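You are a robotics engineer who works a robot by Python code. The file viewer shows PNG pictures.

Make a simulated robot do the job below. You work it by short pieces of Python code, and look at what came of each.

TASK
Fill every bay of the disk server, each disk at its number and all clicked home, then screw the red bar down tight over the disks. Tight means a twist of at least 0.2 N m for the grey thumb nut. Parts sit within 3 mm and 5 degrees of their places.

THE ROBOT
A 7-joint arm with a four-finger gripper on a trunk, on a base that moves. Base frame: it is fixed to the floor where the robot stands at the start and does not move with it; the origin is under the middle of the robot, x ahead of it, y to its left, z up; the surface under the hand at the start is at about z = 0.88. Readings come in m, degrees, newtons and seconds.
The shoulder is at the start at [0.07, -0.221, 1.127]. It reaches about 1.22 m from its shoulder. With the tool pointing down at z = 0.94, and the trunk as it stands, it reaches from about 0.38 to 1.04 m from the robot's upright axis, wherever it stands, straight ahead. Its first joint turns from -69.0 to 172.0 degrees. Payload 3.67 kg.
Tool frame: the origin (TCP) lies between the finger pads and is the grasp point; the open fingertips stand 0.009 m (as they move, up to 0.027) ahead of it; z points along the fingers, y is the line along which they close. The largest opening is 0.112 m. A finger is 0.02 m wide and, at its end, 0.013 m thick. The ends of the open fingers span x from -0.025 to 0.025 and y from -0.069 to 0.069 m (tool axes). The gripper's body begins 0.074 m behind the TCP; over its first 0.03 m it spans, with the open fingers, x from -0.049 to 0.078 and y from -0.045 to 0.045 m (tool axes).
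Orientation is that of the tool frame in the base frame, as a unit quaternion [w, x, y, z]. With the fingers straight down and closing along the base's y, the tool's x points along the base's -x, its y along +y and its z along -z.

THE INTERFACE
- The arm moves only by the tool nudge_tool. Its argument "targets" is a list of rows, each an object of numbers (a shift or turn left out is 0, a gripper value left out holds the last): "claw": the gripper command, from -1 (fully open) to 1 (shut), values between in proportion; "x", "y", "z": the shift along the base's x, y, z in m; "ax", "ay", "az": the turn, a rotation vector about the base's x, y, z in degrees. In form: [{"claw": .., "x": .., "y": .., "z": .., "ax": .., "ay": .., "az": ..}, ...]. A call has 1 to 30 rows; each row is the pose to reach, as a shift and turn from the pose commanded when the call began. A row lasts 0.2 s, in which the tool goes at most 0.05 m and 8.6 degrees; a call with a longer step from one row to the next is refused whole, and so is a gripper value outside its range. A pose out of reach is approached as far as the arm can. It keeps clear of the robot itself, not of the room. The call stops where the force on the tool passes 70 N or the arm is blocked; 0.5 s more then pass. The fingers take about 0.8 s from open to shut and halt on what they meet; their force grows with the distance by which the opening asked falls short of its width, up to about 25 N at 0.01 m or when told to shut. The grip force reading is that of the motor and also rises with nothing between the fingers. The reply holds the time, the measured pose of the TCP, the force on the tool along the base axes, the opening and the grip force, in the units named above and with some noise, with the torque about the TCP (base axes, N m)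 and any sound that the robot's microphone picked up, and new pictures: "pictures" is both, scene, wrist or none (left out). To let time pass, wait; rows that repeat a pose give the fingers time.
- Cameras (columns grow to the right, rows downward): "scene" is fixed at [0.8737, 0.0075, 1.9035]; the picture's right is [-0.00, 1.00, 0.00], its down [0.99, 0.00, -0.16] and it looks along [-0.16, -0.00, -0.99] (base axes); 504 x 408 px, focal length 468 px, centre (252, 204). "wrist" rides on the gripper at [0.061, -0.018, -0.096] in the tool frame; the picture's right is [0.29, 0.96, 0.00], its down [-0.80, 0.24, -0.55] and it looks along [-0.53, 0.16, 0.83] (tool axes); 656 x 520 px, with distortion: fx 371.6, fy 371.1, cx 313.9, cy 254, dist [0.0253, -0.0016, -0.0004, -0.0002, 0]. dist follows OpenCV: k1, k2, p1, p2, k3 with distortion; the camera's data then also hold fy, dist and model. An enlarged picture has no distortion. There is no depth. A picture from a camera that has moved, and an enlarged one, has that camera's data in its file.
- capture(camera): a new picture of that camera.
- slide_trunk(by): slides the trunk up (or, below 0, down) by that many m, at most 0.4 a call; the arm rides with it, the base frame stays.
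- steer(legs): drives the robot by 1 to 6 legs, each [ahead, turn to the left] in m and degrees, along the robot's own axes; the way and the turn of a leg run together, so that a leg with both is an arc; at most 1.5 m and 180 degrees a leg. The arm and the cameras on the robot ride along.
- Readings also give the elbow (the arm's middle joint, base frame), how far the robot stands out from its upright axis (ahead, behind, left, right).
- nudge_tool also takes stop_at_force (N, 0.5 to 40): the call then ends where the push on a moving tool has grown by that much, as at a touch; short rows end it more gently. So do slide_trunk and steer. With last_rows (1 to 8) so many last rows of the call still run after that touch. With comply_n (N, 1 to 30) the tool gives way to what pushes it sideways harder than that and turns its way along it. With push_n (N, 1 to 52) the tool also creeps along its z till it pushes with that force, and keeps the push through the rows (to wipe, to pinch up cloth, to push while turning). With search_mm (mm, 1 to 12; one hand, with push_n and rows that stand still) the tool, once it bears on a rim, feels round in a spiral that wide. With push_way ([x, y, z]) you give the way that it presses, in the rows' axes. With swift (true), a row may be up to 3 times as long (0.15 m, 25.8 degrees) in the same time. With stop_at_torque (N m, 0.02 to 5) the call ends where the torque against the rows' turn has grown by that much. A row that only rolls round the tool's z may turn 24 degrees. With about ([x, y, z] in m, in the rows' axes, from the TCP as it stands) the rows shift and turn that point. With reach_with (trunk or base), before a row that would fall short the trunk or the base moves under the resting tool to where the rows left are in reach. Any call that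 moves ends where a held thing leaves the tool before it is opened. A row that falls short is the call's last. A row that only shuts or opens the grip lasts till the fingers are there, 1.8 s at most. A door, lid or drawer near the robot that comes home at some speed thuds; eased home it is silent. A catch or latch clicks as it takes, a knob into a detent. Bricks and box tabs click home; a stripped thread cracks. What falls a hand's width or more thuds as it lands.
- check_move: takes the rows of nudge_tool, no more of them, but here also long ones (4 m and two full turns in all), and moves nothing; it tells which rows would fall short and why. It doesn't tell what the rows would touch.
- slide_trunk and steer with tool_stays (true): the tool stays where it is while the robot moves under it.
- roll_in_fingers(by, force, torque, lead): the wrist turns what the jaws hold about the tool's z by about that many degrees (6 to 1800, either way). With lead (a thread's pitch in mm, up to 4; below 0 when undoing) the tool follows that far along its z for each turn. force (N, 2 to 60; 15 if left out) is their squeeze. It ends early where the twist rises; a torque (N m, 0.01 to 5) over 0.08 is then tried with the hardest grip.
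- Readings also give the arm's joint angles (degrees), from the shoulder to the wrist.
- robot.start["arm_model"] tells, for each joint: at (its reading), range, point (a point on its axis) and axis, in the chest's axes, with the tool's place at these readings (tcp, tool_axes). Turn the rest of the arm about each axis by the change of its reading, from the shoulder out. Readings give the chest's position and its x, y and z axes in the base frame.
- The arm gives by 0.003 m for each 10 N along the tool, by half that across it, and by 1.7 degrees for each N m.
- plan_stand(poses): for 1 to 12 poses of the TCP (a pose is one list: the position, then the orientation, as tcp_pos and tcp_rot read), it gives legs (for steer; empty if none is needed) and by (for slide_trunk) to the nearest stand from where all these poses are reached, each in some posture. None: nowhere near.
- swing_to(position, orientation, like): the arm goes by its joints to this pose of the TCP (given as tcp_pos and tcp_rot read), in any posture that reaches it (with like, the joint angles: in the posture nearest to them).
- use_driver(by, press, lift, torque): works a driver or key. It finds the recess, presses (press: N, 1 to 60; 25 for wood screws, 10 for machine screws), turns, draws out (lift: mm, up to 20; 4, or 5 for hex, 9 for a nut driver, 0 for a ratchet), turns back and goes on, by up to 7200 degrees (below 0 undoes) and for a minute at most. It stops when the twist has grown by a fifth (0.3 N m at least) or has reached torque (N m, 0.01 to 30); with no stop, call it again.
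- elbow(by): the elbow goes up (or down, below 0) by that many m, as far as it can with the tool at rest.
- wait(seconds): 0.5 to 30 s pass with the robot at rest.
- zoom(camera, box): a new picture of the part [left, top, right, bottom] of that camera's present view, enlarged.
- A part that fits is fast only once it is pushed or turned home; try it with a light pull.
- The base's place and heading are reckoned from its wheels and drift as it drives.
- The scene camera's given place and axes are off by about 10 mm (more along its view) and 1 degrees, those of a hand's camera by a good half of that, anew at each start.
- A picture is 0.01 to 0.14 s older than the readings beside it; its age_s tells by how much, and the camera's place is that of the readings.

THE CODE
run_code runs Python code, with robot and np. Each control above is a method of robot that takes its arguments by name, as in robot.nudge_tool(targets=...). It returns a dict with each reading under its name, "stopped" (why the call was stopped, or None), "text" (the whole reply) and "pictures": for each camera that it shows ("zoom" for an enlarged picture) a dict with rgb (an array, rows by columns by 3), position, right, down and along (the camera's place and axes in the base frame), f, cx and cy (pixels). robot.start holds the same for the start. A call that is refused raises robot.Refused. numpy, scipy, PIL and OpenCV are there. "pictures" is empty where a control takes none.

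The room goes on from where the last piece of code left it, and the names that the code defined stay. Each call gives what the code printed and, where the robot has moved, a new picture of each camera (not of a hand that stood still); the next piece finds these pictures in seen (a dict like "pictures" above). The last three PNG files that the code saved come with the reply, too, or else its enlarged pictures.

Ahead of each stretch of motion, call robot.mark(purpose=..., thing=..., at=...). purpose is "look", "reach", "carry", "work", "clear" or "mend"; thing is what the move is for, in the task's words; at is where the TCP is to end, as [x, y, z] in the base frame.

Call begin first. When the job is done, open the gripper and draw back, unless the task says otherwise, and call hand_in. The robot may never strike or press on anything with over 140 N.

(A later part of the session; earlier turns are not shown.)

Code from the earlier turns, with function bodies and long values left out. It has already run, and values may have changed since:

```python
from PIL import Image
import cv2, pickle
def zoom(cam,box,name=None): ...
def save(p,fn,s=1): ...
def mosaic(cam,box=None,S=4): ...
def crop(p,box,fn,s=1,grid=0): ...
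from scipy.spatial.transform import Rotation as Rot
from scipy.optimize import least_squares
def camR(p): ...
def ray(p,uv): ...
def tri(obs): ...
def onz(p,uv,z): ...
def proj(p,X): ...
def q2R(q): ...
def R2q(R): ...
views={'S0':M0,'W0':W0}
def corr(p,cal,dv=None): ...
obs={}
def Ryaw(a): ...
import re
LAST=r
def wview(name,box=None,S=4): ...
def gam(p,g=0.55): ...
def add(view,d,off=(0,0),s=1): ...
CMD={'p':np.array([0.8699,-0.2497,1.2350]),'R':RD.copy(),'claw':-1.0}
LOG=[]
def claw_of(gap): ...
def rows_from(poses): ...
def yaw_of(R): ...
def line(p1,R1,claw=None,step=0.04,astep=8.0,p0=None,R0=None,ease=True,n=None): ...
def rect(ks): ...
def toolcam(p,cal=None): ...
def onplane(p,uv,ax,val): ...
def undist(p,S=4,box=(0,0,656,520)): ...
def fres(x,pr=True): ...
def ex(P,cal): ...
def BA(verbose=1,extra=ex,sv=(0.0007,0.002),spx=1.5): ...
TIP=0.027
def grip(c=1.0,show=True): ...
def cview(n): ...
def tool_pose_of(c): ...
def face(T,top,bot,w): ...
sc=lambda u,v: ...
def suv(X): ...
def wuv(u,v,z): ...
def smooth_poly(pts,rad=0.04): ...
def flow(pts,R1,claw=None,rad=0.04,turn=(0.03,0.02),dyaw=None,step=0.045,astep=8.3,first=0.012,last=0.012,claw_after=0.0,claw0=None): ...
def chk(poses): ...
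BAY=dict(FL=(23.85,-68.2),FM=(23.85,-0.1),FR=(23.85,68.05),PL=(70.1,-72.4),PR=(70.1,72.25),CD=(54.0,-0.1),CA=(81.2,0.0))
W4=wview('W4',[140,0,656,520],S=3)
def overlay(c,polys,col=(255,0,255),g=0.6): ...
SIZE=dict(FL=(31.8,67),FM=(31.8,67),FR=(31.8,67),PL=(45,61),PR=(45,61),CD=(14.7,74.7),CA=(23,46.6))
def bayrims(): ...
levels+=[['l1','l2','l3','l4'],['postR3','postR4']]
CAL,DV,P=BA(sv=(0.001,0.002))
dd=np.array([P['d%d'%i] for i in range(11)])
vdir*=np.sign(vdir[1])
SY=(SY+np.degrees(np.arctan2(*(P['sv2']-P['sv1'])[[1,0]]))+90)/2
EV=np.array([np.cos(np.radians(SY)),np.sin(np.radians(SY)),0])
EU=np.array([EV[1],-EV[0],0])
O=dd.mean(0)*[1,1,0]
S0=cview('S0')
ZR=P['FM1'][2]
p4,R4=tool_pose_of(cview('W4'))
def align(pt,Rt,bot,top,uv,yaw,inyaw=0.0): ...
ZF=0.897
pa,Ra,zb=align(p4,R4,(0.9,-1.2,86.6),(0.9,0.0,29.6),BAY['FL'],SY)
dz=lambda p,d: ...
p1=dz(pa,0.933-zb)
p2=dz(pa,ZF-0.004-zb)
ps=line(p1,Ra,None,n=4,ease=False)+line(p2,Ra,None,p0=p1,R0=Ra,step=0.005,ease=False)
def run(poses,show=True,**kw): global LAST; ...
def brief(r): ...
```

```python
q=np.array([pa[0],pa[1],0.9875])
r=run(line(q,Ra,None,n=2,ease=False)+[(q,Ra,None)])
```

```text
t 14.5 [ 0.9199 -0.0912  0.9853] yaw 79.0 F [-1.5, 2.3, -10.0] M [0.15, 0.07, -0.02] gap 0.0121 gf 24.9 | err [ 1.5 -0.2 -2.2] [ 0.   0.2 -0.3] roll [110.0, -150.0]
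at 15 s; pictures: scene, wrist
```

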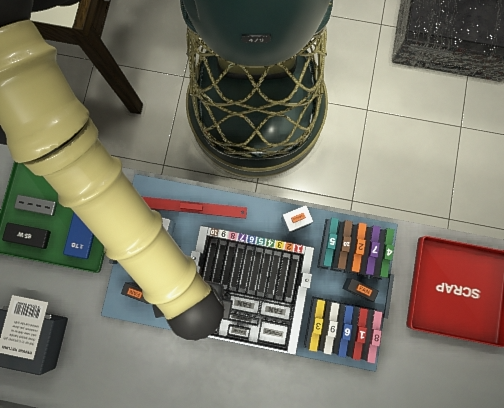

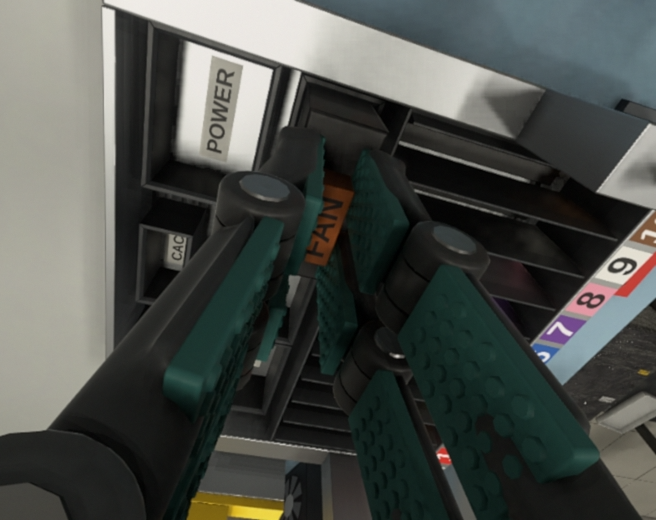

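```python
from scipy.ndimage import map_coordinates, gaussian_filter
ZW=940.85; ZRm=924.7
def S2W(a):
    a=np.asarray(a,float)/1000; return O+a[...,0:1]*EU+a[...,1:2]*EV+a[...,2:3]*np.array([0,0,1.])
SEG=[]  # (a,b,kind,inward): kind r ridge, e edge bright on the inward side
for i in range(-5,6): SEG.append(((-100,20.07*i,ZW),(-1,20.07*i,ZW),'r',(0,1,0)))
for sg in(-1,1):
    for u0,u1 in((-119,-66),(-35,98)):
        SEG.append(((u0,sg*121.9,ZW),(u1,sg*121.9,ZW),'e',(0,-sg,0))); SEG.append(((u0,sg*104.9,ZW),(u1,sg*104.9,ZW),'e',(0,sg,0)))
SEG.append(((95.3,-103,ZW),(95.3,103,ZW),'e',(1,0,0))); SEG.append(((-103.6,-103,ZW),(-103.6,103,ZW),'e',(-1,0,0))); SEG.append(((-119.8,-103,ZW),(-119.8,103,ZW),'e',(1,0,0)))
for b in BAY:
    hu,hv=SIZE[b][0]/2-0.75,SIZE[b][1]/2-0.75; u,v=BAY[b]
    for sg in(-1,1):
        SEG.append(((u+sg*hu,v-hv+2,ZRm),(u+sg*hu,v+hv-2,ZRm),'r',(1,0,0))); SEG.append(((u-hu+2,v+sg*hv,ZRm),(u+hu-2,v+sg*hv,ZRm),'r',(0,1,0)))
BOX=[((-120,-122,890),(99.4,-104.8,940.6)),((-120,104.8,890),(99.4,122,940.6)),((95.3,-105,890),(99.4,105,940.6)),((-120,-105,890),(-103.5,105,940.6)),((-64,-122,890),(-36.8,-104.8,984.2)),((-64,104.8,890),(-36.8,122,984.2)),((1,-105,890),(4,105,939))]
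def install(uv,lu,lv,h,hu,hv,hh):
    u,v=uv; BOX.append(((u-lu/2,v-lv/2,897),(u+lu/2,v+lv/2,897+h))); BOX.append(((u-hu/2,v-hv/2,897+h),(u+hu/2,v+hv/2,897+h+hh)))
def hits(c,X,lo,hi):
    d=c-X; d=np.where(np.abs(d)<1e-9,1e-9,d); t0=(np.array(lo)-X)/d; t1=(np.array(hi)-X)/d
    a=np.minimum(t0,t1).max(1); b=np.maximum(t0,t1).min(1); return (a<b)&(b>0.004)&(a<1)
def fingerboxes(gap):
    g=gap*500; out=[]
    for sg in(-1,1):
        for (y0,y1,z0,z1) in((g-1,g+14,-8,28),(g-1,g+23,-28,-6),(g-1,g+30,-50,-28),(g+2,g+34,-70,-50)):
            out.append(((-27,min(sg*y0,sg*y1),z0),(27,max(sg*y0,sg*y1),z1)))
    return out
def gray(c):
    if 'g' not in c: c['g']=gaussian_filter(np.log(c['rgb'].astype(np.float32).mean(2)+12),1.2)
    return c['g']
def samples(segs,pitch=1.5):
    X=[];N=[];K=[];I=[];Tn=[]
    for j,(a,b,k,n) in enumerate(segs):
        a,b=np.array(a,float),np.array(b,float); m=max(2,int(np.linalg.norm(b-a)/pitch))
        for t in np.linspace(0,1,m): X.append(a+t*(b-a));N.append(n);K.append(k);I.append(j);Tn.append((b-a)/np.linalg.norm(b-a))
    return np.array(X),np.array(N,float),np.array(K),np.array(I),np.array(Tn)
def resp(g,uv,n,K,w):
    f=lambda d: map_coordinates(g,[(uv[...,1]+d*n[...,1]-0.5),(uv[...,0]+d*n[...,0]-0.5)],order=1,mode='nearest')
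    c=f(0*w); rid=np.minimum(c-f(w),c-f(-w)); ed=f(0*w+2.0)-f(0*w-2.0)
    return np.where(K=='r',rid,np.where(K=='e',ed,np.abs(ed)))
def locate(view,held=None,fn=None,segs=None,box=None):
    """tool pose from the server's edges"""
    g=gray(view); c0=corr(view,CAL); pt,Rt=tool_pose_of(c0)
    Xs,N,K,I,Tn=samples(SEG if segs is None else segs); Xw=S2W(Xs); vis=np.ones(len(Xs),bool); cs=suv(c0['position'])
    for lo,hi in BOX: vis&=~hits(cs,Xs,lo,hi)
    Xt=(Xw-pt)@Rt*1000; ct=toolcam(view)['position']*1000
    for lo,hi in fingerboxes(view['gap'])+(held or []): vis&=~hits(ct,Xt,lo,hi)
    uv=proj(c0,Xw); H,W=g.shape; dep=(Xw-c0['position'])@c0['along']
    vis&=(dep>0.02)&(uv[:,0]>40)&(uv[:,0]<W-40)&(uv[:,1]>40)&(uv[:,1]<H-40)
    Xs,N,K,I,Tn,Xw,uv,dep=[a[vis] for a in(Xs,N,K,I,Tn,Xw,uv,dep)]
    t2=proj(c0,S2W(Xs+Tn))-uv; n2=np.stack([-t2[:,1],t2[:,0]],1); n2/=np.linalg.norm(n2,axis=1)[:,None]
    i2=proj(c0,S2W(Xs+N))-uv; sg=np.sign((i2*n2).sum(1)); n2*=sg[:,None]; w=np.maximum(np.abs((i2*n2).sum(1))*1.1,3.0)
    best=[]
    for a in np.arange(-4,4.1,0.5):
        for b in np.arange(-4,4.1,0.5):
            for z in(-1.2,0,1.2):
                d=np.array([a,b,z])/1000; best.append((np.clip(resp(g,proj(c0,Xw-d),n2,K,w),0,0.35).mean(),tuple(d)))
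    x=np.r_[max(best)[1],0,0,0]
    for rng in(5,3,2.5):
        u0=proj(corr(view,CAL,x),Xw); off=np.arange(-rng,rng+.01,0.5)
        Rr=np.array([resp(g,u0+o*n2,n2,K,w) for o in off]); j=Rr.argmax(0); ok=(Rr.max(0)>0.08)&(j>0)&(j<len(off)-1); ut=u0+off[j][:,None]*n2
        f=lambda y: np.r_[((proj(corr(view,CAL,y),Xw[ok])-ut[ok])*n2[ok]).sum(1)/3.0,y[:3]/0.002,y[3:]/0.002]
        s=least_squares(f,x,loss='soft_l1',f_scale=0.5,x_scale=0.001); x=s.x
    c=corr(view,CAL,x); view['dv']=x
    print('locate: %d/%d pts rms %.2f px'%(ok.sum(),len(ok),3*np.sqrt((f(x)[:-6]**2).mean())),'dv',np.round(x[:3]*1000,2),np.round(np.degrees(x[3:]),2))
    a=gam(view,0.6)['rgb'].copy()
    for q,o in zip(proj(c,Xw),ok): cv2.circle(a,(int(q[0]),int(q[1])),1,(255,0,255) if o else (0,255,255),-1)
    view['ov']=a
    return tool_pose_of(c)
def heldfit(view,L,Wd,H,z0,x0=0.0,y0=0.0,rng=3.0):
    """near end face of the held box (mm): length L along tool x, width Wd, height H, its top at tool z0"""
    g=gray(view); T=toolcam(view)
    def pts(x,Q):   # x: dx,dy,dz, tilt about x, tilt about y ; pivot at the top's middle
        return (Rot.from_rotvec([x[3],x[4],0]).apply(Q)+[x0+x[0],y0+x[1],z0+x[2]])/1000
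    a,b=L/2,Wd/2
    segs=[((a,-b+1,0),(a,b-1,0),'a',0),((a,-b+1,H),(a,b-1,H),'a',0),((a,-b,3),(a,-b,H-2),'a',0),((a,b,3),(a,b,H-2),'a',0)]
    Q,_,K,I,Tn=samples(segs,0.8); x=np.zeros(5)
    uv=proj(T,pts(x,Q)); t2=proj(T,pts(x,Q+Tn))-uv; n2=np.stack([-t2[:,1],t2[:,0]],1); n2/=np.linalg.norm(n2,axis=1)[:,None]
    wt=1/np.bincount(I)[I]; w=np.full(len(Q),3.)
    def score(x): return (np.clip(resp(g,proj(T,pts(x,Q)),n2,K,w),0,0.2)*wt).sum()
    best=[]
    for dx in np.arange(-rng,rng+.01,0.25):
        for dy in np.arange(-1.5,1.51,0.3):
            for tx in np.radians(np.arange(-2.4,2.41,0.4)):
                best.append((score([dx,dy,0,tx,0]),(dx,dy,0,tx,0)))
    from scipy.optimize import minimize
    best.sort(reverse=True); res=[]
    for _,xi in best[:6]:
        sc_=np.array([1,1,1,.02,.02]); xi=np.array(xi)/sc_
        s=minimize(lambda y:-score(y*sc_)+0.004*(y[2]**2)+0.004*(y[4]**2),xi,method='Nelder-Mead',options=dict(initial_simplex=np.vstack([xi,xi+0.35*np.eye(5)]),xatol=.02,fatol=1e-4)); res.append((s.fun,tuple(s.x*sc_)))
    x=np.array(min(res)[1])
    top=pts(x,np.array([0,0,0.]))*1000; bot=pts(x,np.array([0,0,H]))*1000
    print('held: top',np.round(top,2),'bottom',np.round(bot,2),'score %.2f'%score(x))
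    a_=view.get('ov'); a_=gam(view,0.6)['rgb'].copy() if a_ is None else a_
    for q in proj(T,pts(x,Q))[::3]: cv2.circle(a_,(int(q[0]),int(q[1])),1,(0,255,0),-1)
    view['ov']=a_
    return bot,top
def hb(L,Wd,H,z0): return [((-L/2-2,-Wd/2-2,z0-14),(L/2+2,Wd/2+2,z0+H+1))]
pt,Rt=locate(W4,hb(60,25,57,29.6)); print(pt-p4,np.degrees(Rot.from_matrix(Rt@R4.T).as_rotvec()))
heldfit(W4,59.8,24.8,57,29.3)
Image.fromarray(W4['ov'][:900,:1548]).resize((1161,675)).save('a.png')
```

```text
locate: 436/575 pts rms 0.97 px dv [ 0.51 -0.84 -0.45] [-0.01 -0.46 -0.31]
[-0.001  -0.      0.0002] [-0.0473 -0.4362 -0.2894]
held: top [ 1.12 -0.37 28.89] bottom [ 1.19 -1.43 85.88] score 0.79
at 15 s; pictures: a.png
```

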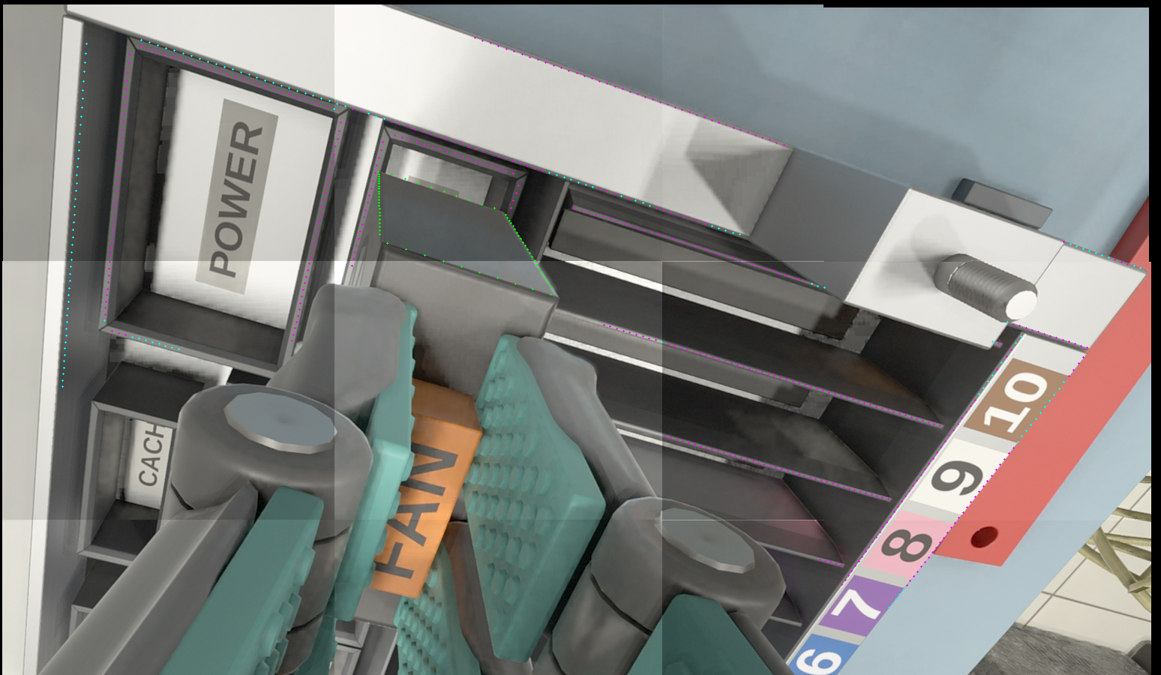

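```python
def segoff(j,vn):
    c=cview(vn); g=gray(views[vn]); Xs,N,K,I,Tn=samples([SEG[j]]); cs=suv(c['position']); vis=np.ones(len(Xs),bool)
    for lo,hi in BOX: vis&=~hits(cs,Xs,lo,hi)
    uv=proj(c,S2W(Xs)); vis&=(uv[:,0]>20)&(uv[:,1]>20)&(uv[:,0]<g.shape[1]-20)&(uv[:,1]<g.shape[0]-20)
    if vis.sum()<6: return np.nan
    Xs,N,K,Tn,uv=Xs[vis],N[vis],K[vis],Tn[vis],uv[vis]
    t2=proj(c,S2W(Xs+Tn))-uv; n2=np.stack([-t2[:,1],t2[:,0]],1); n2/=np.linalg.norm(n2,axis=1)[:,None]
    i2=proj(c,S2W(Xs+N))-uv; n2*=np.sign((i2*n2).sum(1))[:,None]; w=np.maximum(np.abs((i2*n2).sum(1))*1.1,3.0)
    off=np.arange(-1.5,1.51,0.05); sc_=[np.clip(resp(g,proj(c,S2W(Xs+o*N)),n2,K,w),0,1).mean() for o in off]
    return off[np.argmax(sc_)] if max(sc_)>0.1 else np.nan
NEW=[]
for j in range(len(SEG)):
    o=np.array([segoff(j,v) for v in('S0','W1','W4')]); a,b,k,n=SEG[j]
    if k=='e': print(np.round(a,1),np.round(b,1),n,np.round(o,2))
    m=np.nanmedian(o) if np.isfinite(o).any() else 0
    if k=='r': m=o[0] if np.isfinite(o[0]) and abs(o[0])<0.5 else 0; m*=0.5
    NEW.append((tuple(np.array(a)+m*np.array(n)),tuple(np.array(b)+m*np.array(n)),k,n))
SEG=NEW
src=locate
import types
def locate(view,held=None,segs=None):
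    g=gray(view); c0=corr(view,CAL); pt,Rt=tool_pose_of(c0)
    Xs,N,K,I,Tn=samples(SEG if segs is None else segs); Xw=S2W(Xs); vis=np.ones(len(Xs),bool); cs=suv(c0['position'])
    for lo,hi in BOX: vis&=~hits(cs,Xs,lo,hi)
    Xt=(Xw-pt)@Rt*1000; ct=toolcam(view)['position']*1000
    for lo,hi in fingerboxes(view['gap'])+(held or []): vis&=~hits(ct,Xt,lo,hi)
    uv=proj(c0,Xw); H,W=g.shape; dep=(Xw-c0['position'])@c0['along']
    vis&=(dep>0.02)&(uv[:,0]>40)&(uv[:,0]<W-40)&(uv[:,1]>40)&(uv[:,1]<H-40)
    Xs,N,K,I,Tn,Xw,uv,dep=[a[vis] for a in(Xs,N,K,I,Tn,Xw,uv,dep)]
    t2=proj(c0,S2W(Xs+Tn))-uv; n2=np.stack([-t2[:,1],t2[:,0]],1); n2/=np.linalg.norm(n2,axis=1)[:,None]
    i2=proj(c0,S2W(Xs+N))-uv; sg=np.sign((i2*n2).sum(1)); n2*=sg[:,None]; w=np.maximum(np.abs((i2*n2).sum(1))*1.1,3.0)
    best=[]
    for a in np.arange(-4,4.1,0.5):
        for b in np.arange(-4,4.1,0.5):
            for z in(-2.4,-1.2,0,1.2,2.4):
                d=np.array([a,b,z])/1000; best.append((np.clip(resp(g,proj(c0,Xw-d),n2,K,w),0,0.35).mean(),tuple(d)))
    x=np.r_[max(best)[1],0,0,0]
    for rng in(6,4,3):
        u0=proj(corr(view,CAL,x),Xw); off=np.arange(-rng,rng+.01,0.5)
        Rr=np.array([resp(g,u0+o*n2,n2,K,w) for o in off]); j=Rr.argmax(0); ok=(Rr.max(0)>0.08)&(j>0)&(j<len(off)-1); ut=u0+off[j][:,None]*n2
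        e=lambda y:((proj(corr(view,CAL,y),Xw[ok])-ut[ok])*n2[ok]).sum(1)
        f=lambda y: np.r_[e(y)/8.0,y[:3]/0.002,y[3:]/0.0015]
        x=least_squares(f,x,x_scale=0.001).x
    c=corr(view,CAL,x); view['dv']=x
    print('locate: %d/%d pts rms %.2f px'%(ok.sum(),len(ok),np.sqrt((e(x)**2).mean())),'dv',np.round(x[:3]*1000,2),np.round(np.degrees(x[3:]),2))
    a=gam(view,0.6)['rgb'].copy()
    for q,o in zip(proj(c,Xw),ok): cv2.circle(a,(int(q[0]),int(q[1])),1,(255,0,255) if o else (0,255,255),-1)
    view['ov']=a
    return tool_pose_of(c)
pt,Rt=locate(W4,hb(60,25,57,29.6)); print(pt-p4,np.degrees(Rot.from_matrix(Rt@R4.T).as_rotvec()))
install(BAY['FL'],25,60,57,12,28,13)
print(rect(['fB1','fB2','fB3','fB4']))
CMD['p'][2]+=0.002
```

```text
[-119.  -121.9  940.8] [ -66.  -121.9  940.8] (0, 1, 0) [-0.1  -0.25  0.  ]
[-119.  -104.9  940.8] [ -66.  -104.9  940.8] (0, -1, 0) [0.75 0.4  0.4 ]
[ -35.  -121.9  940.8] [  98.  -121.9  940.8] (0, 1, 0) [ 0.   -0.05  0.1 ]
[ -35.  -104.9  940.8] [  98.  -104.9  940.8] (0, -1, 0) [0.45 0.45 0.3 ]
[-119.   121.9  940.8] [-66.  121.9 940.8] (0, -1, 0) [0.5  0.95  nan]
[-119.   104.9  940.8] [-66.  104.9 940.8] (0, 1, 0) [ 0.   -1.45   nan]
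[-35.  121.9 940.8] [ 98.  121.9 940.8] (0, -1, 0) [ 0.4   0.75 -0.1 ]
[-35.  104.9 940.8] [ 98.  104.9 940.8] (0, 1, 0) [ 0.1 -1.3 -0.9]
[  95.3 -103.   940.8] [ 95.3 103.  940.8] (1, 0, 0) [0.65 0.8  1.05]
[-103.6 -103.   940.8] [-103.6  103.   940.8] (-1, 0, 0) [0.4  0.7  0.35]
[-119.8 -103.   940.8] [-119.8  103.   940.8] (1, 0, 0) [-1.   -0.55 -0.55]
locate: 520/573 pts rms 0.83 px dv [ 1.41 -0.8  -0.82] [-0.01 -0.   -0.07]
[-0.0001  0.     -0.0001] [-0.0527  0.0255 -0.0567]
(array([ 0.9067, -0.2449,  0.9509]), np.float64(0.05974457083949853), np.float64(0.024698274621142772), np.float64(70.43679289328699), np.float64(-19.4438968777165))
at 15 s; pictures: none, as the robot has not moved
```

```python
BP=np.array([0.0011,-0.0002,-0.0007]); BR=np.radians([0.35,0.0,-0.35])
def cmdp(p): return np.asarray(p,float)-BP
def cmdR(R): return Rot.from_rotvec(-BR).as_matrix()@R
def up(p,z): return np.array([p[0],p[1],z])
def release_and_reach(g,Rg,zsafe,thing,prev,gap_rel=0.022,gap=0.030,dyaw=None,relax=0.003,close=True,rad=0.03,zs2=None):
    robot.mark(purpose='clear',thing=prev,at=up(CMD['p'],zsafe).tolist())
    r=run([(dz(CMD['p'],-relax),CMD['R'],claw_of(gap_rel)),(dz(CMD['p'],-relax),CMD['R'],claw_of(gap_rel))],show=False)
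    ps=flow([up(CMD['p'],zsafe),up(g,zs2 or zsafe),g],Rg,claw_of(gap),rad=rad,turn=(0.03,0.025),dyaw=dyaw,claw_after=0.025,claw0=claw_of(gap_rel),last=0.008)
    if close: ps+=[(g,Rg,claw_of(gap)),(g,Rg,1.0)]
    robot.mark(purpose='reach',thing=thing,at=np.asarray(g).tolist())
    for i in range(0,len(ps),30): r=run(ps[i:i+30],show=i+30>=len(ps))
    return r
cB=rect(['fB1','fB2','fB3','fB4'])[0]
g=cmdp(dz(cB,0.002+TIP))
r=release_and_reach(g,cmdR(Ryaw(70.5)),1.03,'fan','fan')
V=wview('tmp',[230,0,450,173],S=3); b,t=heldfit(V,59.8,24.8,57,29.0); save(V['ov'],'a.png'); del views['tmp']
```

```text
t 17.8 [ 0.9046 -0.2457  0.9795] yaw 70.8 F [1.3, -0.8, -0.1] M [-0.01, 0.01, -0.02] gap 0.0123 gf 24.4 | err [-1.  -1.  -1.1] [-0.  -0.3 -0.1] mean force: [0.12, 0.15, -0.06] | roll [160.0, -150.0]
tmp (520, 660, 3) mount [ 0.0599 -0.0185 -0.0985]
held: top [-1.59  0.22 29.76] bottom [-0.92  0.15 86.76] score 0.80
at 18 s; pictures: scene, wrist, a.png
```

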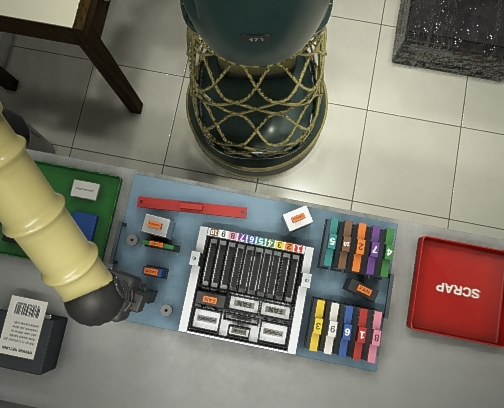

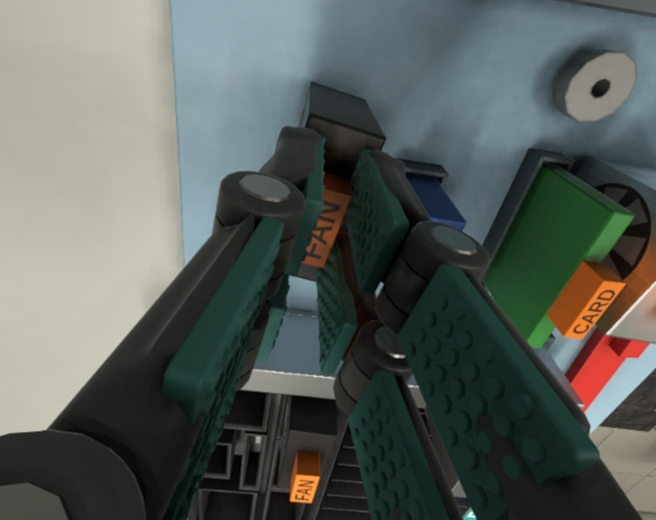

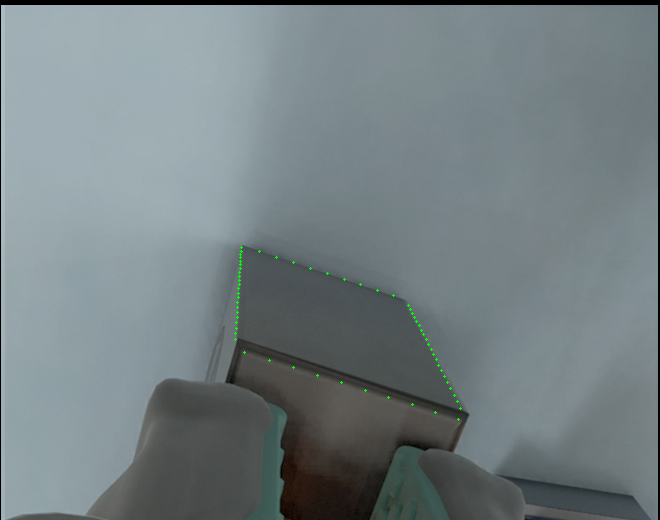

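```python
def tool_for(uv,zb,bot,top,yaw,inyaw=0.0):
    bot=np.array(bot)/1000; top=np.array(top)/1000
    z=(bot-top)/np.linalg.norm(bot-top); x=np.array([np.cos(np.radians(inyaw)),np.sin(np.radians(inyaw)),0]); x-=z*(x@z); x/=np.linalg.norm(x)
    Rw=Ryaw(yaw)@np.array([x,np.cross(z,x),z]); return wuv(uv[0],uv[1],zb)-Rw@bot,Rw
def carry(uv,zb,bot,top,yaw,zsafe,thing,dyaw=None,turn=(0.06,0.03),rad=(0.035,0.03),via=None,zs2=None):
    pw,Rw=tool_for(uv,zb,bot,top,yaw); pw=cmdp(pw); Rw=cmdR(Rw)
    pts=[up(CMD['p'],zsafe)]+(via or [])+[up(pw,zs2 or zsafe),pw]
    if via: rad=[rad[0]]+[0.05]*len(via)+[rad[1]]
    ps=flow(pts,Rw,None,rad=rad,turn=turn,dyaw=dyaw,last=0.008)
    assert chk(ps[:30])
    robot.mark(purpose='carry',thing=thing,at=dz(pw,ZF-zb).tolist())
    for i in range(0,len(ps),30): r=run(ps[i:i+30])
    return r
def look(L,Wd,H,z0,x0=0,y0=0,box=[100,0,656,330],fn='a.png',rng=1.5):
    global V
    V=wview('tmp',box,S=3); del views['tmp']
    pt,Rt=locate(V,hb(L,Wd,H,z0)); b,t=heldfit(V,L,Wd,H,z0,x0,y0,rng)
    a=V['ov']; Image.fromarray(a).resize((a.shape[1]*2//3,a.shape[0]*2//3)).save(fn)
    print('true-cmd',np.round((pt-CMD['p'])*1000,2),np.round(np.degrees(Rot.from_matrix(Rt@CMD['R'].T).as_rotvec()),2),'bottom uv',suv(pt+Rt@b/1000),'top uv',suv(pt+Rt@t/1000),'yaw',yaw_of(Rt))
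    return pt,Rt,b,t
r=carry(BAY['FM'],0.937,(-0.9,0.15,86.5),(-0.9,0.2,29.5),SY,1.08,'fan')
pt,Rt,b,t=look(59.8,24.8,57,29.3,-0.9); print(BAY['FM'])
```

```text
11 rows: every row is in reach
t 20.5 [ 0.9306 -0.0268  1.025 ] yaw 78.9 F [0.4, -0.4, -0.3] M [-0.04, -0.02, 0.02] gap 0.0123 gf 24.8 | err [-0.6 -1.3  0.8] [ 0.  -0.2 -0.4] roll [90.0, -150.0]
tmp (990, 1668, 3) mount [ 0.0603 -0.0189 -0.0952]
locate: 497/622 pts rms 0.71 px dv [0.56 0.59 0.71] [ 0.    0.01 -0.01]
held: top [-1.06  0.13 28.87] bottom [-0.67 -0.08 85.87] score 0.79
true-cmd [1.11 0.2  0.92] [ 0.18 -0.19 -0.48] bottom uv [ 24.1436  -0.2131 939.2492] top uv [ 23.7793   0.3088 996.2456] yaw 78.76064342295739
(np.float64(23.662084261728403), np.float64(-0.1876084014994941))
at 20 s; pictures: scene, wrist, a.png
```

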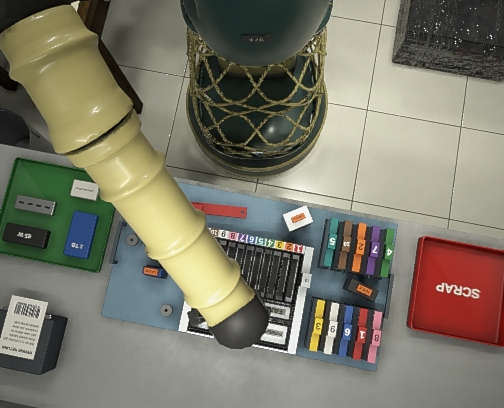

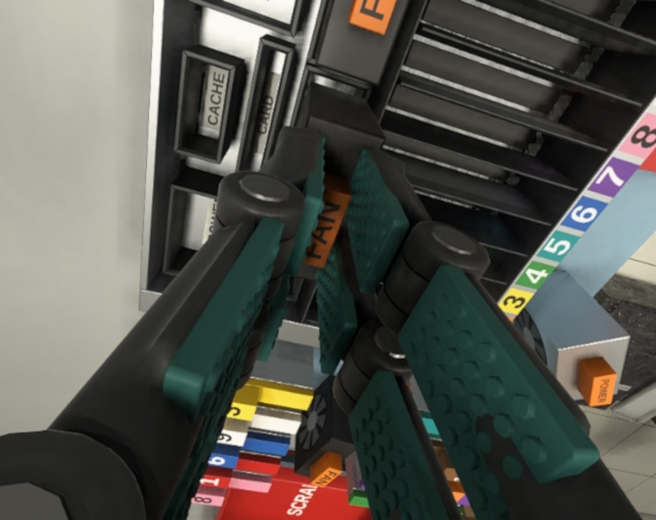

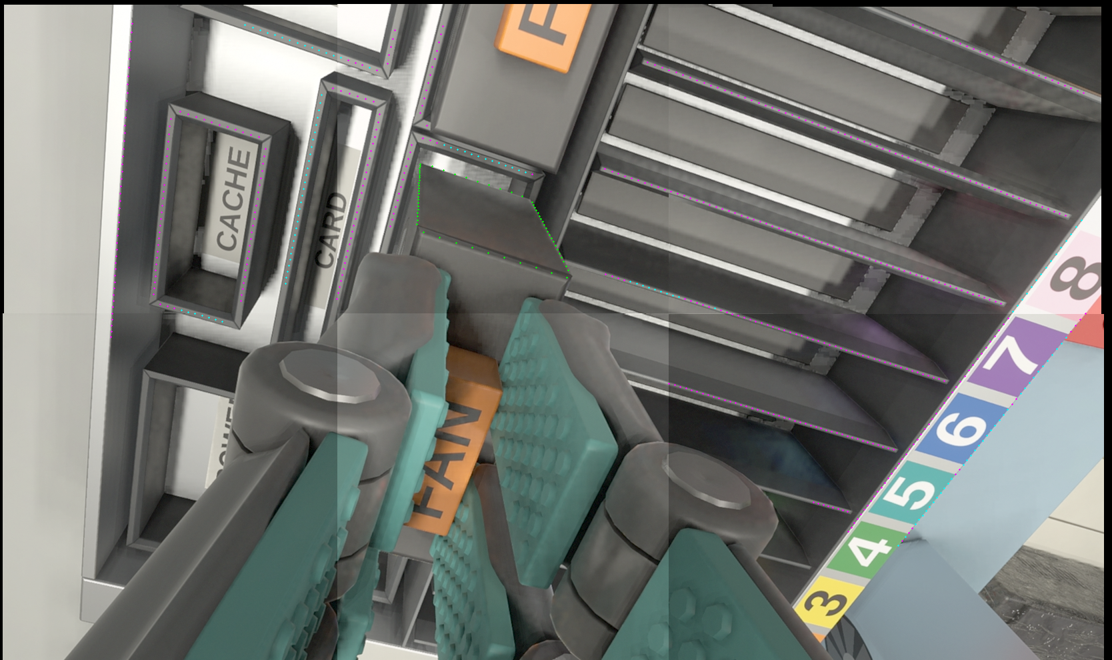

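```python
def insert(pt,Rt,b,t,uv,yaw,thing,over=0.009,pull=0.002,limit=28,zfloor=ZF):
    global HOME
    t=np.array([0.5*(t[0]+b[0]),t[1],t[2]])
    pa,Ra,zb=align(pt,Rt,b,t,uv,yaw)
    HOME=dz(pa,zfloor-zb); p1=dz(pa,-0.005); p2=dz(HOME,-over)
    robot.mark(purpose='work',thing=thing,at=HOME.tolist())
    r=run([(p1,Ra,None)]+line(p2,Ra,None,p0=p1,R0=Ra,step=0.005,ease=False),stop_at_force=limit)
    print('home cmd z %.4f'%HOME[2]); zp=r['tcp_pos'][2]
    if 'snap' in r['text'] or 'click' in r['text']:
        q=dz(HOME,pull); r=run([(q,Ra,None),(q,Ra,None)]); print('rose %.1f mm'%((r['tcp_pos'][2]-zp)*1000))
    return r
r=insert(pt,Rt,b,t,BAY['FM'],SY,'fan')
```

```text
shift mm [-0.0206 -0.47   -0.0038] turn [0.3919 0.2972 0.1358] bottom z 0.9392491982041673
t 23.4 [ 0.931  -0.0271  0.9877] yaw 79.1 F [-0.7, -4.1, 3.9] M [-0.12, 0.04, -0.01] gap 0.0119 gf 25.0 | err [-0.2 -1.1 -0.8] [ 0.1 -0.  -0.3] roll [90.0, -150.0] | heard: snap | stopped in row 11: force
home cmd z 0.9819
t 23.9 [ 0.9307 -0.0272  0.9876] yaw 79.1 F [-1.7, -1.6, 14.1] M [-0.08, 0.05, -0.02] gap 0.0119 gf 24.9 | err [-0.5 -1.2  3.7] [ 0.1 -0.2 -0.3] roll [90.0, -150.0]
rose -0.1 mm
at 24 s; pictures: scene, wrist
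```

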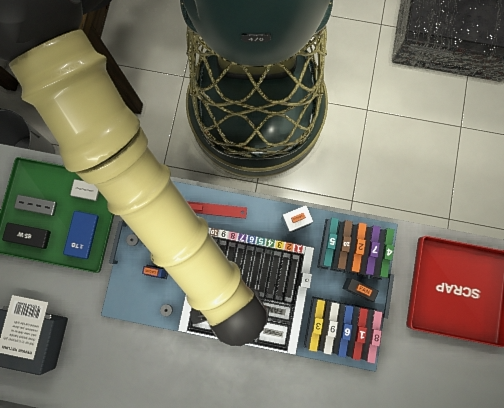

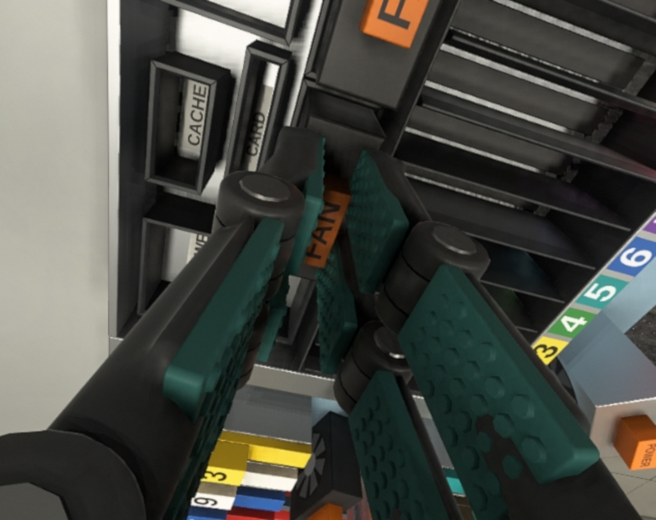

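```python
pt,Rt,b,t=look(59.8,24.8,57,28.5,-0.9,box=[100,0,656,300])
print(pt)
crop(gam(V,0.6),[500,0,1100,560],'a.png',s=1.7,grid=50)
```

```text
tmp (900, 1668, 3) mount [ 0.0601 -0.0188 -0.096 ]
locate: 411/442 pts rms 1.05 px dv [ 0.9   0.36 -0.24] [ 0.   -0.02  0.02]
held: top [-0.67 -0.28 28.48] bottom [-0.38  0.39 85.48] score 0.70
true-cmd [ 1.37 -0.02  3.5 ] [ 0.19 -0.2  -0.24] bottom uv [ 23.5144  -0.6245 901.9667] top uv [ 24.3736  -0.5478 958.9602] yaw 79.14131010532607
[ 0.9326 -0.026   0.9874]
at 24 s; pictures: a.png
```

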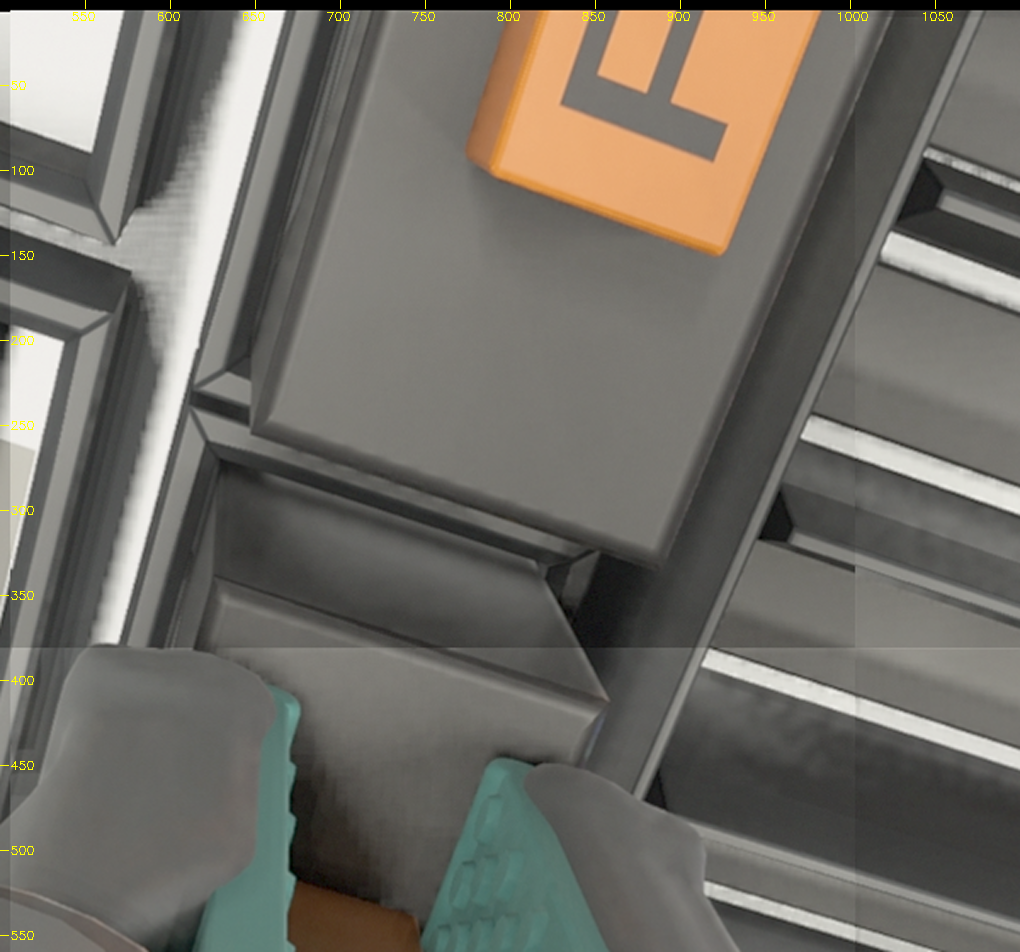

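```python
c=corr(V,CAL,V['dv']); sc=lambda u,v:(500+u/1.7,v/1.7)
for n,(a,b_) in dict(A=(sc(249,433),sc(661,570)),B=(sc(215,577),sc(610,700))).items():
    for z in (0.954,0.957,0.960):
        A,B=suv(onz(c,a,z)),suv(onz(c,b_,z)); print(n,z,A,B,np.linalg.norm(A-B))
# fan A also from the scene camera
S1=mosaic('scene',[180,270,264,338],S=6); S1['kind']='scene'; save(gam(S1,0.7),'a.png',2)
```

```text
A 0.954 [ 36.7159 -37.7309 954.    ] [ 10.9861 -37.7399 954.    ] 25.729801099102705
A 0.957 [ 36.875  -38.2022 957.    ] [ 11.7995 -38.211  957.    ] 25.075552462892507
A 0.96 [ 37.0342 -38.6735 960.    ] [ 12.6129 -38.6821 960.    ] 24.42130382668221
B 0.954 [ 36.3096 -29.5489 954.    ] [ 10.8299 -29.7179 954.    ] 25.48023086128861
B 0.957 [ 36.4791 -30.2282 957.    ] [ 11.6473 -30.3929 957.    ] 24.832328212250864
B 0.96 [ 36.6486 -30.9076 960.    ] [ 12.4647 -31.068  960.    ] 24.18442556321324
at 24 s; pictures: a.png
```

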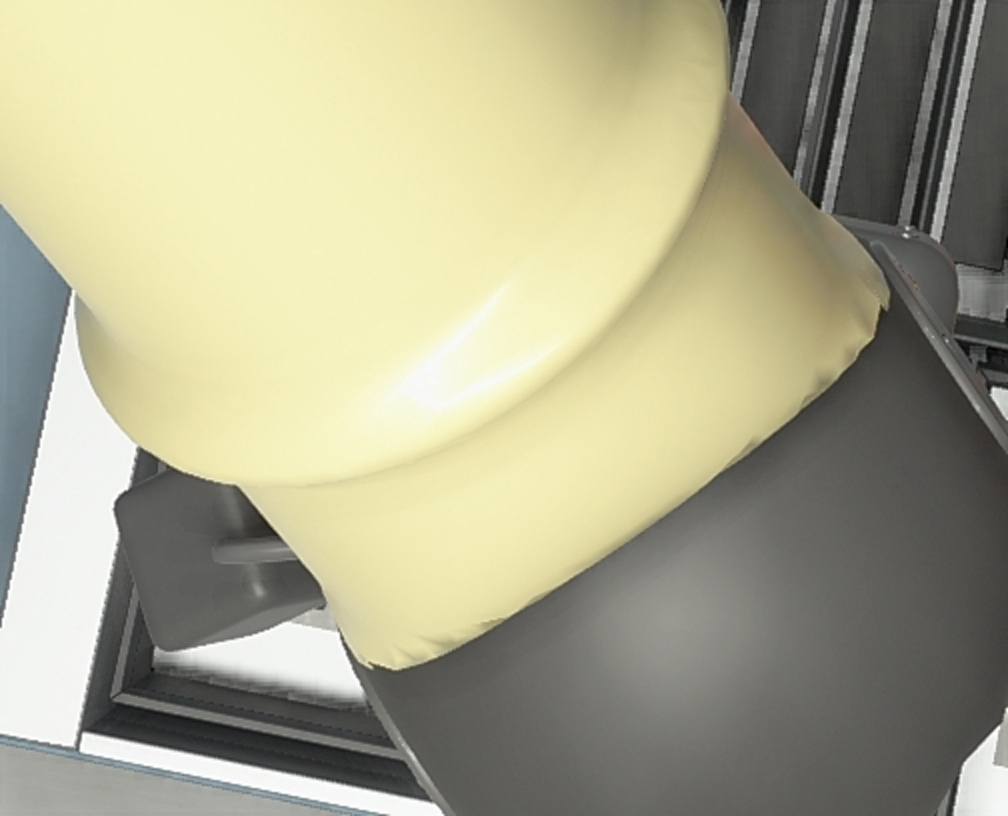

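```python
def pulltest(F=7):
    f0=LAST['force'][2]; z0=LAST['tcp_pos'][2]
    q=dz(CMD['p'],(f0+F)*0.00036); r=run([(q,CMD['R'],None),(q,CMD['R'],None)]); print('pull %.1f N, rose %.1f mm'%(r['force'][2],(r['tcp_pos'][2]-z0)*1000)); return r
robot.mark(purpose='work',thing='fan',at=list(LAST['tcp_pos']))
r=pulltest()
install(BAY['FM'],25,60,60,12,28,13); BOX[7]=(BOX[7][0],BOX[7][1][:2]+(957,))
S0=cview('S0')
for k in ['ca1','ca3','ca4','cah1','cah2','cah3','cah4','card2','card3','card4','cdh1','cdh3','cdh4','pA1','pA2','pA3','pA4','pAh3']: print(k,P[k],suv(P[k]))
print('ca2',suv(onz(cview('W1'),obs['ca2']['W1'],P['ca1'][2])))
print(rect(['cah1','cah2','cah3','cah4'])); print(rect(['pA1','pA2','pA3','pA4']))
```

```text
t 24.4 [ 0.9309 -0.0272  0.9877] yaw 79.3 F [0.1, -0.6, -3.9] M [-0.03, -0.04, -0.02] gap 0.0119 gf 25.1 | err [-0.3 -1.2 -3.8] [ 0.1 -0.  -0.1] roll [90.0, -150.0]
pull -3.9 N, rose 0.1 mm
ca1 [ 0.8516 -0.2342  0.9427] [ -15.139  -221.179   942.7267]
ca3 [ 0.8747 -0.1976  0.9424] [   0.4839 -180.8551  942.3987]
ca4 [ 0.867  -0.237   0.9428] [   0.5081 -220.9157  942.7789]
cah1 [ 0.8544 -0.2288  0.9559] [ -13.4126 -215.2876  955.8828]
cah2 [ 0.8599 -0.2005  0.9545] [ -13.5137 -186.5216  954.5419]
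cah3 [ 0.8716 -0.2028  0.9553] [  -1.5882 -186.4689  955.2865]
cah4 [ 0.8662 -0.2305  0.956 ] [  -1.5184 -214.7203  956.0305]
card2 [ 0.8098 -0.1714  0.9502] [ -68.2281 -167.6169  950.1745]
card3 [ 0.8172 -0.1724  0.9501] [ -60.8176 -167.1706  950.0804]
card4 [ 0.8039 -0.239   0.95  ] [ -61.0699 -235.0521  950.0172]
cdh1 [ 0.8007 -0.218   0.9622] [ -68.2678 -215.0851  962.2388]
cdh3 [ 0.8135 -0.1914  0.9622] [ -60.8133 -186.4812  962.1691]
cdh4 [ 0.8082 -0.2194  0.9622] [ -60.5726 -214.9908  962.2393]
pA1 [ 0.7432 -0.2297  0.957 ] [-122.4255 -237.6455  956.9641]
pA2 [ 0.7558 -0.1782  0.957 ] [-119.9325 -184.6759  957.0071]
pA3 [ 0.7926 -0.1867  0.9569] [ -82.2353 -185.9774  956.9154]
pA4 [ 0.7794 -0.2391  0.957 ] [ -85.0539 -239.8846  956.9663]
pAh3 [ 0.7776 -0.1958  0.9683] [ -95.196  -197.7525  968.2871]
ca2 [ -15.1037 -181.0322  942.7267]
(array([ 0.863 , -0.2156,  0.9554]), np.float64(0.028527885314997857), np.float64(0.011922199110719088), np.float64(79.06751942168286), np.float64(-9.613090868050548))
(array([ 0.7677, -0.2084,  0.957 ]), np.float64(0.05350441824684573), np.float64(0.03757618715406771), np.float64(76.05064904824762), np.float64(-13.804513810094116))
at 24 s; pictures: scene, wrist
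```

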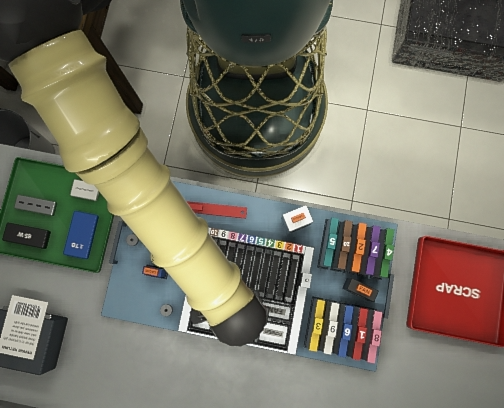

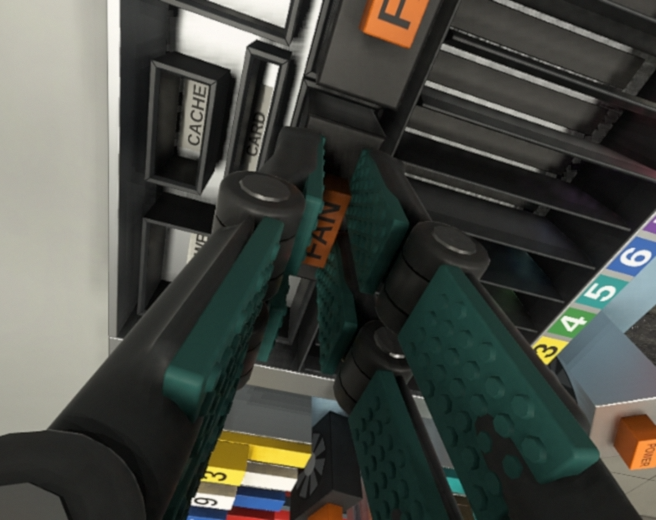

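```python
CMD['p'][2]-=0.001
def heldview(L,Wd,H,z0,box=[200,0,450,200],fn='a.png',rng=3.0):
    global V
    V=wview('tmp',box,S=3); del views['tmp']; b,t=heldfit(V,L,Wd,H,z0,rng=rng); save(V['ov'],fn); return b,t
g=cmdp(wuv(-7.3,-201.0,0.9427+0.002+TIP))
r=release_and_reach(g,cmdR(Ryaw(SY)),1.03,'cache','fan',relax=0.002)
b,t=heldview(40,15.8,30,29.0)
```

```text
t 27.8 [ 0.8598 -0.2163  0.972 ] yaw 79.1 F [0.6, 0.8, -0.2] M [0.0, 0.01, 0.0] gap 0.0119 gf 24.5 | err [-2.3 -0.6 -0.4] [-0.   0.3 -0.1] mean force: [0.23, 0.13, -0.11] | roll [150.0, -150.0]
tmp (600, 750, 3) mount [ 0.0599 -0.0189 -0.0958]
held: top [ 1.74 -1.89 29.2 ] bottom [ 1.5  -2.8  59.18] score 0.51
at 28 s; pictures: scene, wrist, a.png
```

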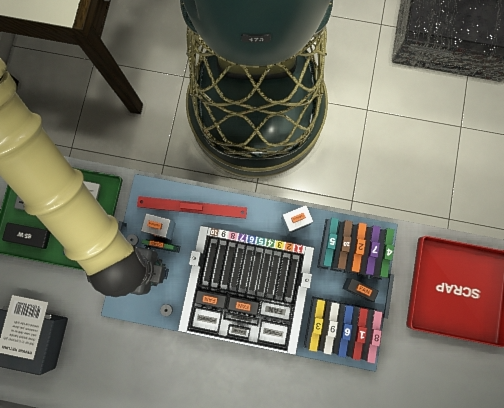

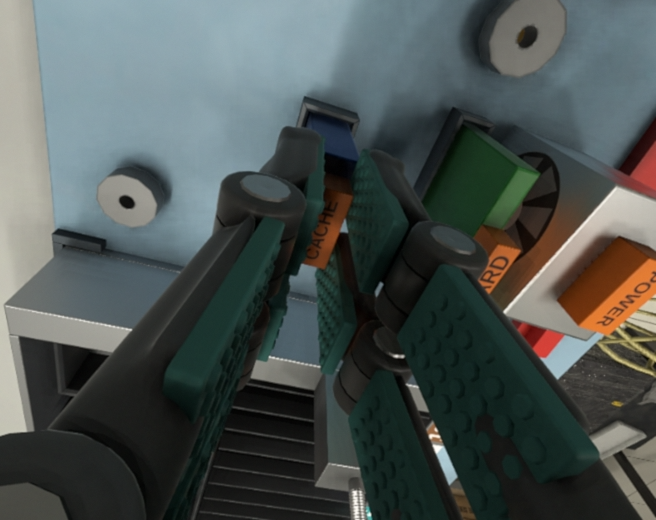

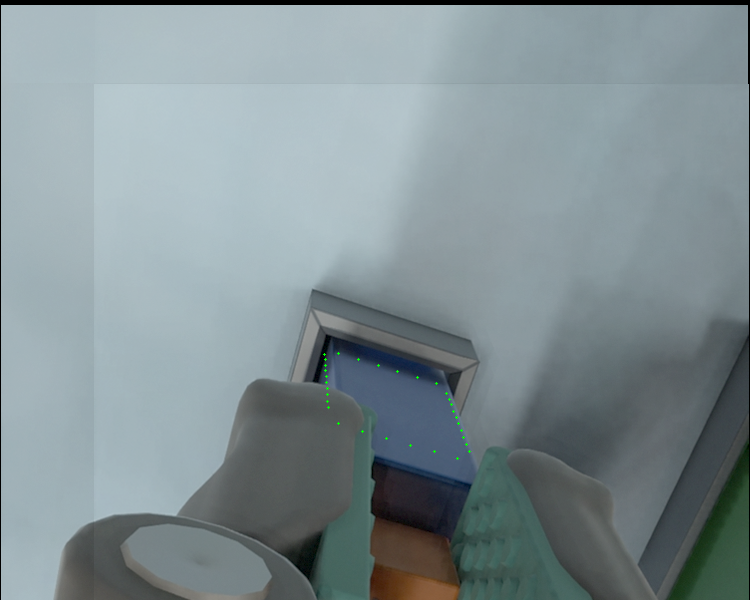

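```python
T=toolcam(V); print(onplane(T,(474,486),2,0.029)*1000,onplane(T,(372,459),2,0.029)*1000)
x0=onplane(T,(420,472),2,0.029)[0]*1000-20
r=carry(BAY['CA'],0.943,(x0,0,79),(x0,0,29),SY,1.062,'cache',rad=(0.035,0.03))
V=wview('tmp',[100,0,656,330],S=3); del views['tmp']; pt,Rt=locate(V,hb(40,16,50,29))
crop(gam(V,0.6),[500,200,900,600],'a.png',s=2.2,grid=50)
```

```text
[19.6614  6.7026 29.    ] [19.3034 -4.4492 29.    ]
10 rows: every row is in reach
t 30.2 [ 0.9874 -0.0356  1.0206] yaw 79.1 F [0.8, -0.1, -0.4] M [-0.02, 0.01, 0.01] gap 0.0119 gf 24.9 | err [-0.   0.4 -2.1] [ 0.   0.  -0.1] roll [100.0, -150.0]
tmp (990, 1668, 3) mount [ 0.0589 -0.0182 -0.0961]
locate: 468/499 pts rms 0.85 px dv [ 1.14 -0.15  1.79] [ 0.    0.01 -0.02]
at 30 s; pictures: scene, wrist, a.png
```

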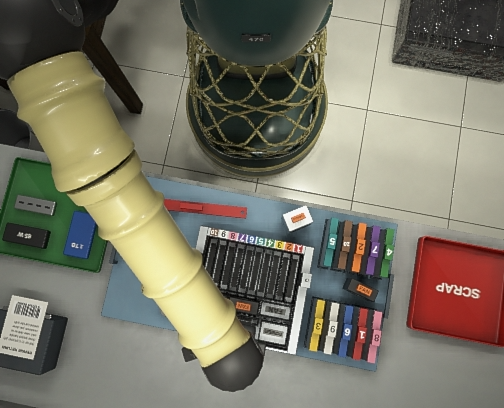

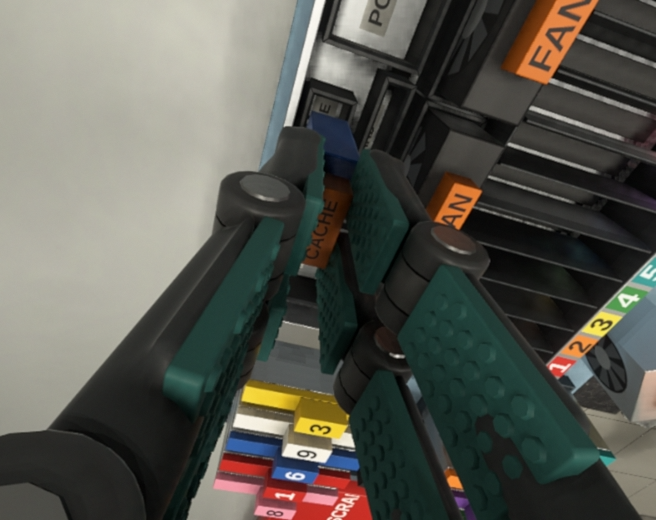

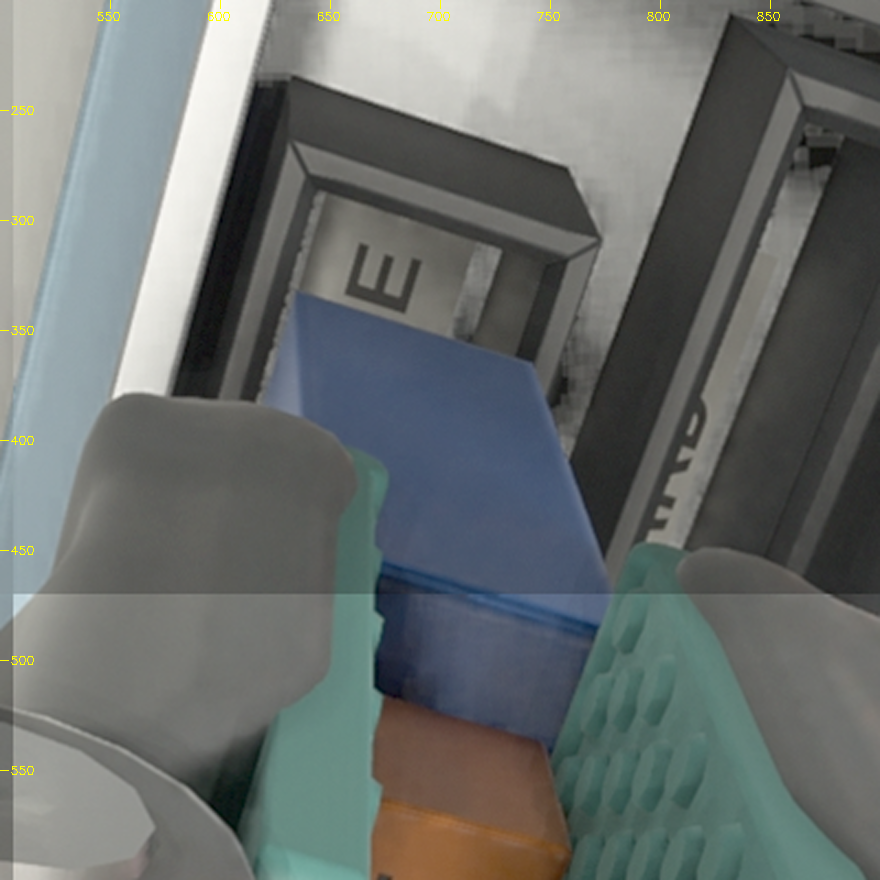

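```python
T=toolcam(V); sc=lambda u,v:(500+u/2.2,200+v/2.2)
A,B=onplane(T,sc(297,292),0,0.0195)*1000,onplane(T,sc(533,364),0,0.0195)*1000; print(A,B,B-A, onplane(T,sc(606,570),0,0.0195)*1000,onplane(T,sc(304,410),0,0.0195)*1000)
print(face(T,(sc(297,292),sc(533,364)),(sc(297,292),sc(533,364)),0.0158)[0])
b=(A+B)/2-[20,0,0]; t=np.array([-0.5,0,29.0]); print(suv(pt+Rt@b/1000),BAY['CA'],(pt-CMD['p'])*1000)
```

```text
[19.5    -8.8485 78.6916] [19.5     7.1624 79.4224] [ 0.     16.0109  0.7308] [19.5     8.0025 39.2446] [19.5    -8.2699 51.7789]
(array([19.7958, -1.0073, 77.6793]), np.float64(0.5646358226578184))
[ 81.8962   2.1357 943.3964] (np.float64(81.06066058872398), np.float64(0.024885820201761888)) [ 1.5782  2.3416 -0.2451]
at 30 s; pictures: none, as the robot has not moved
```

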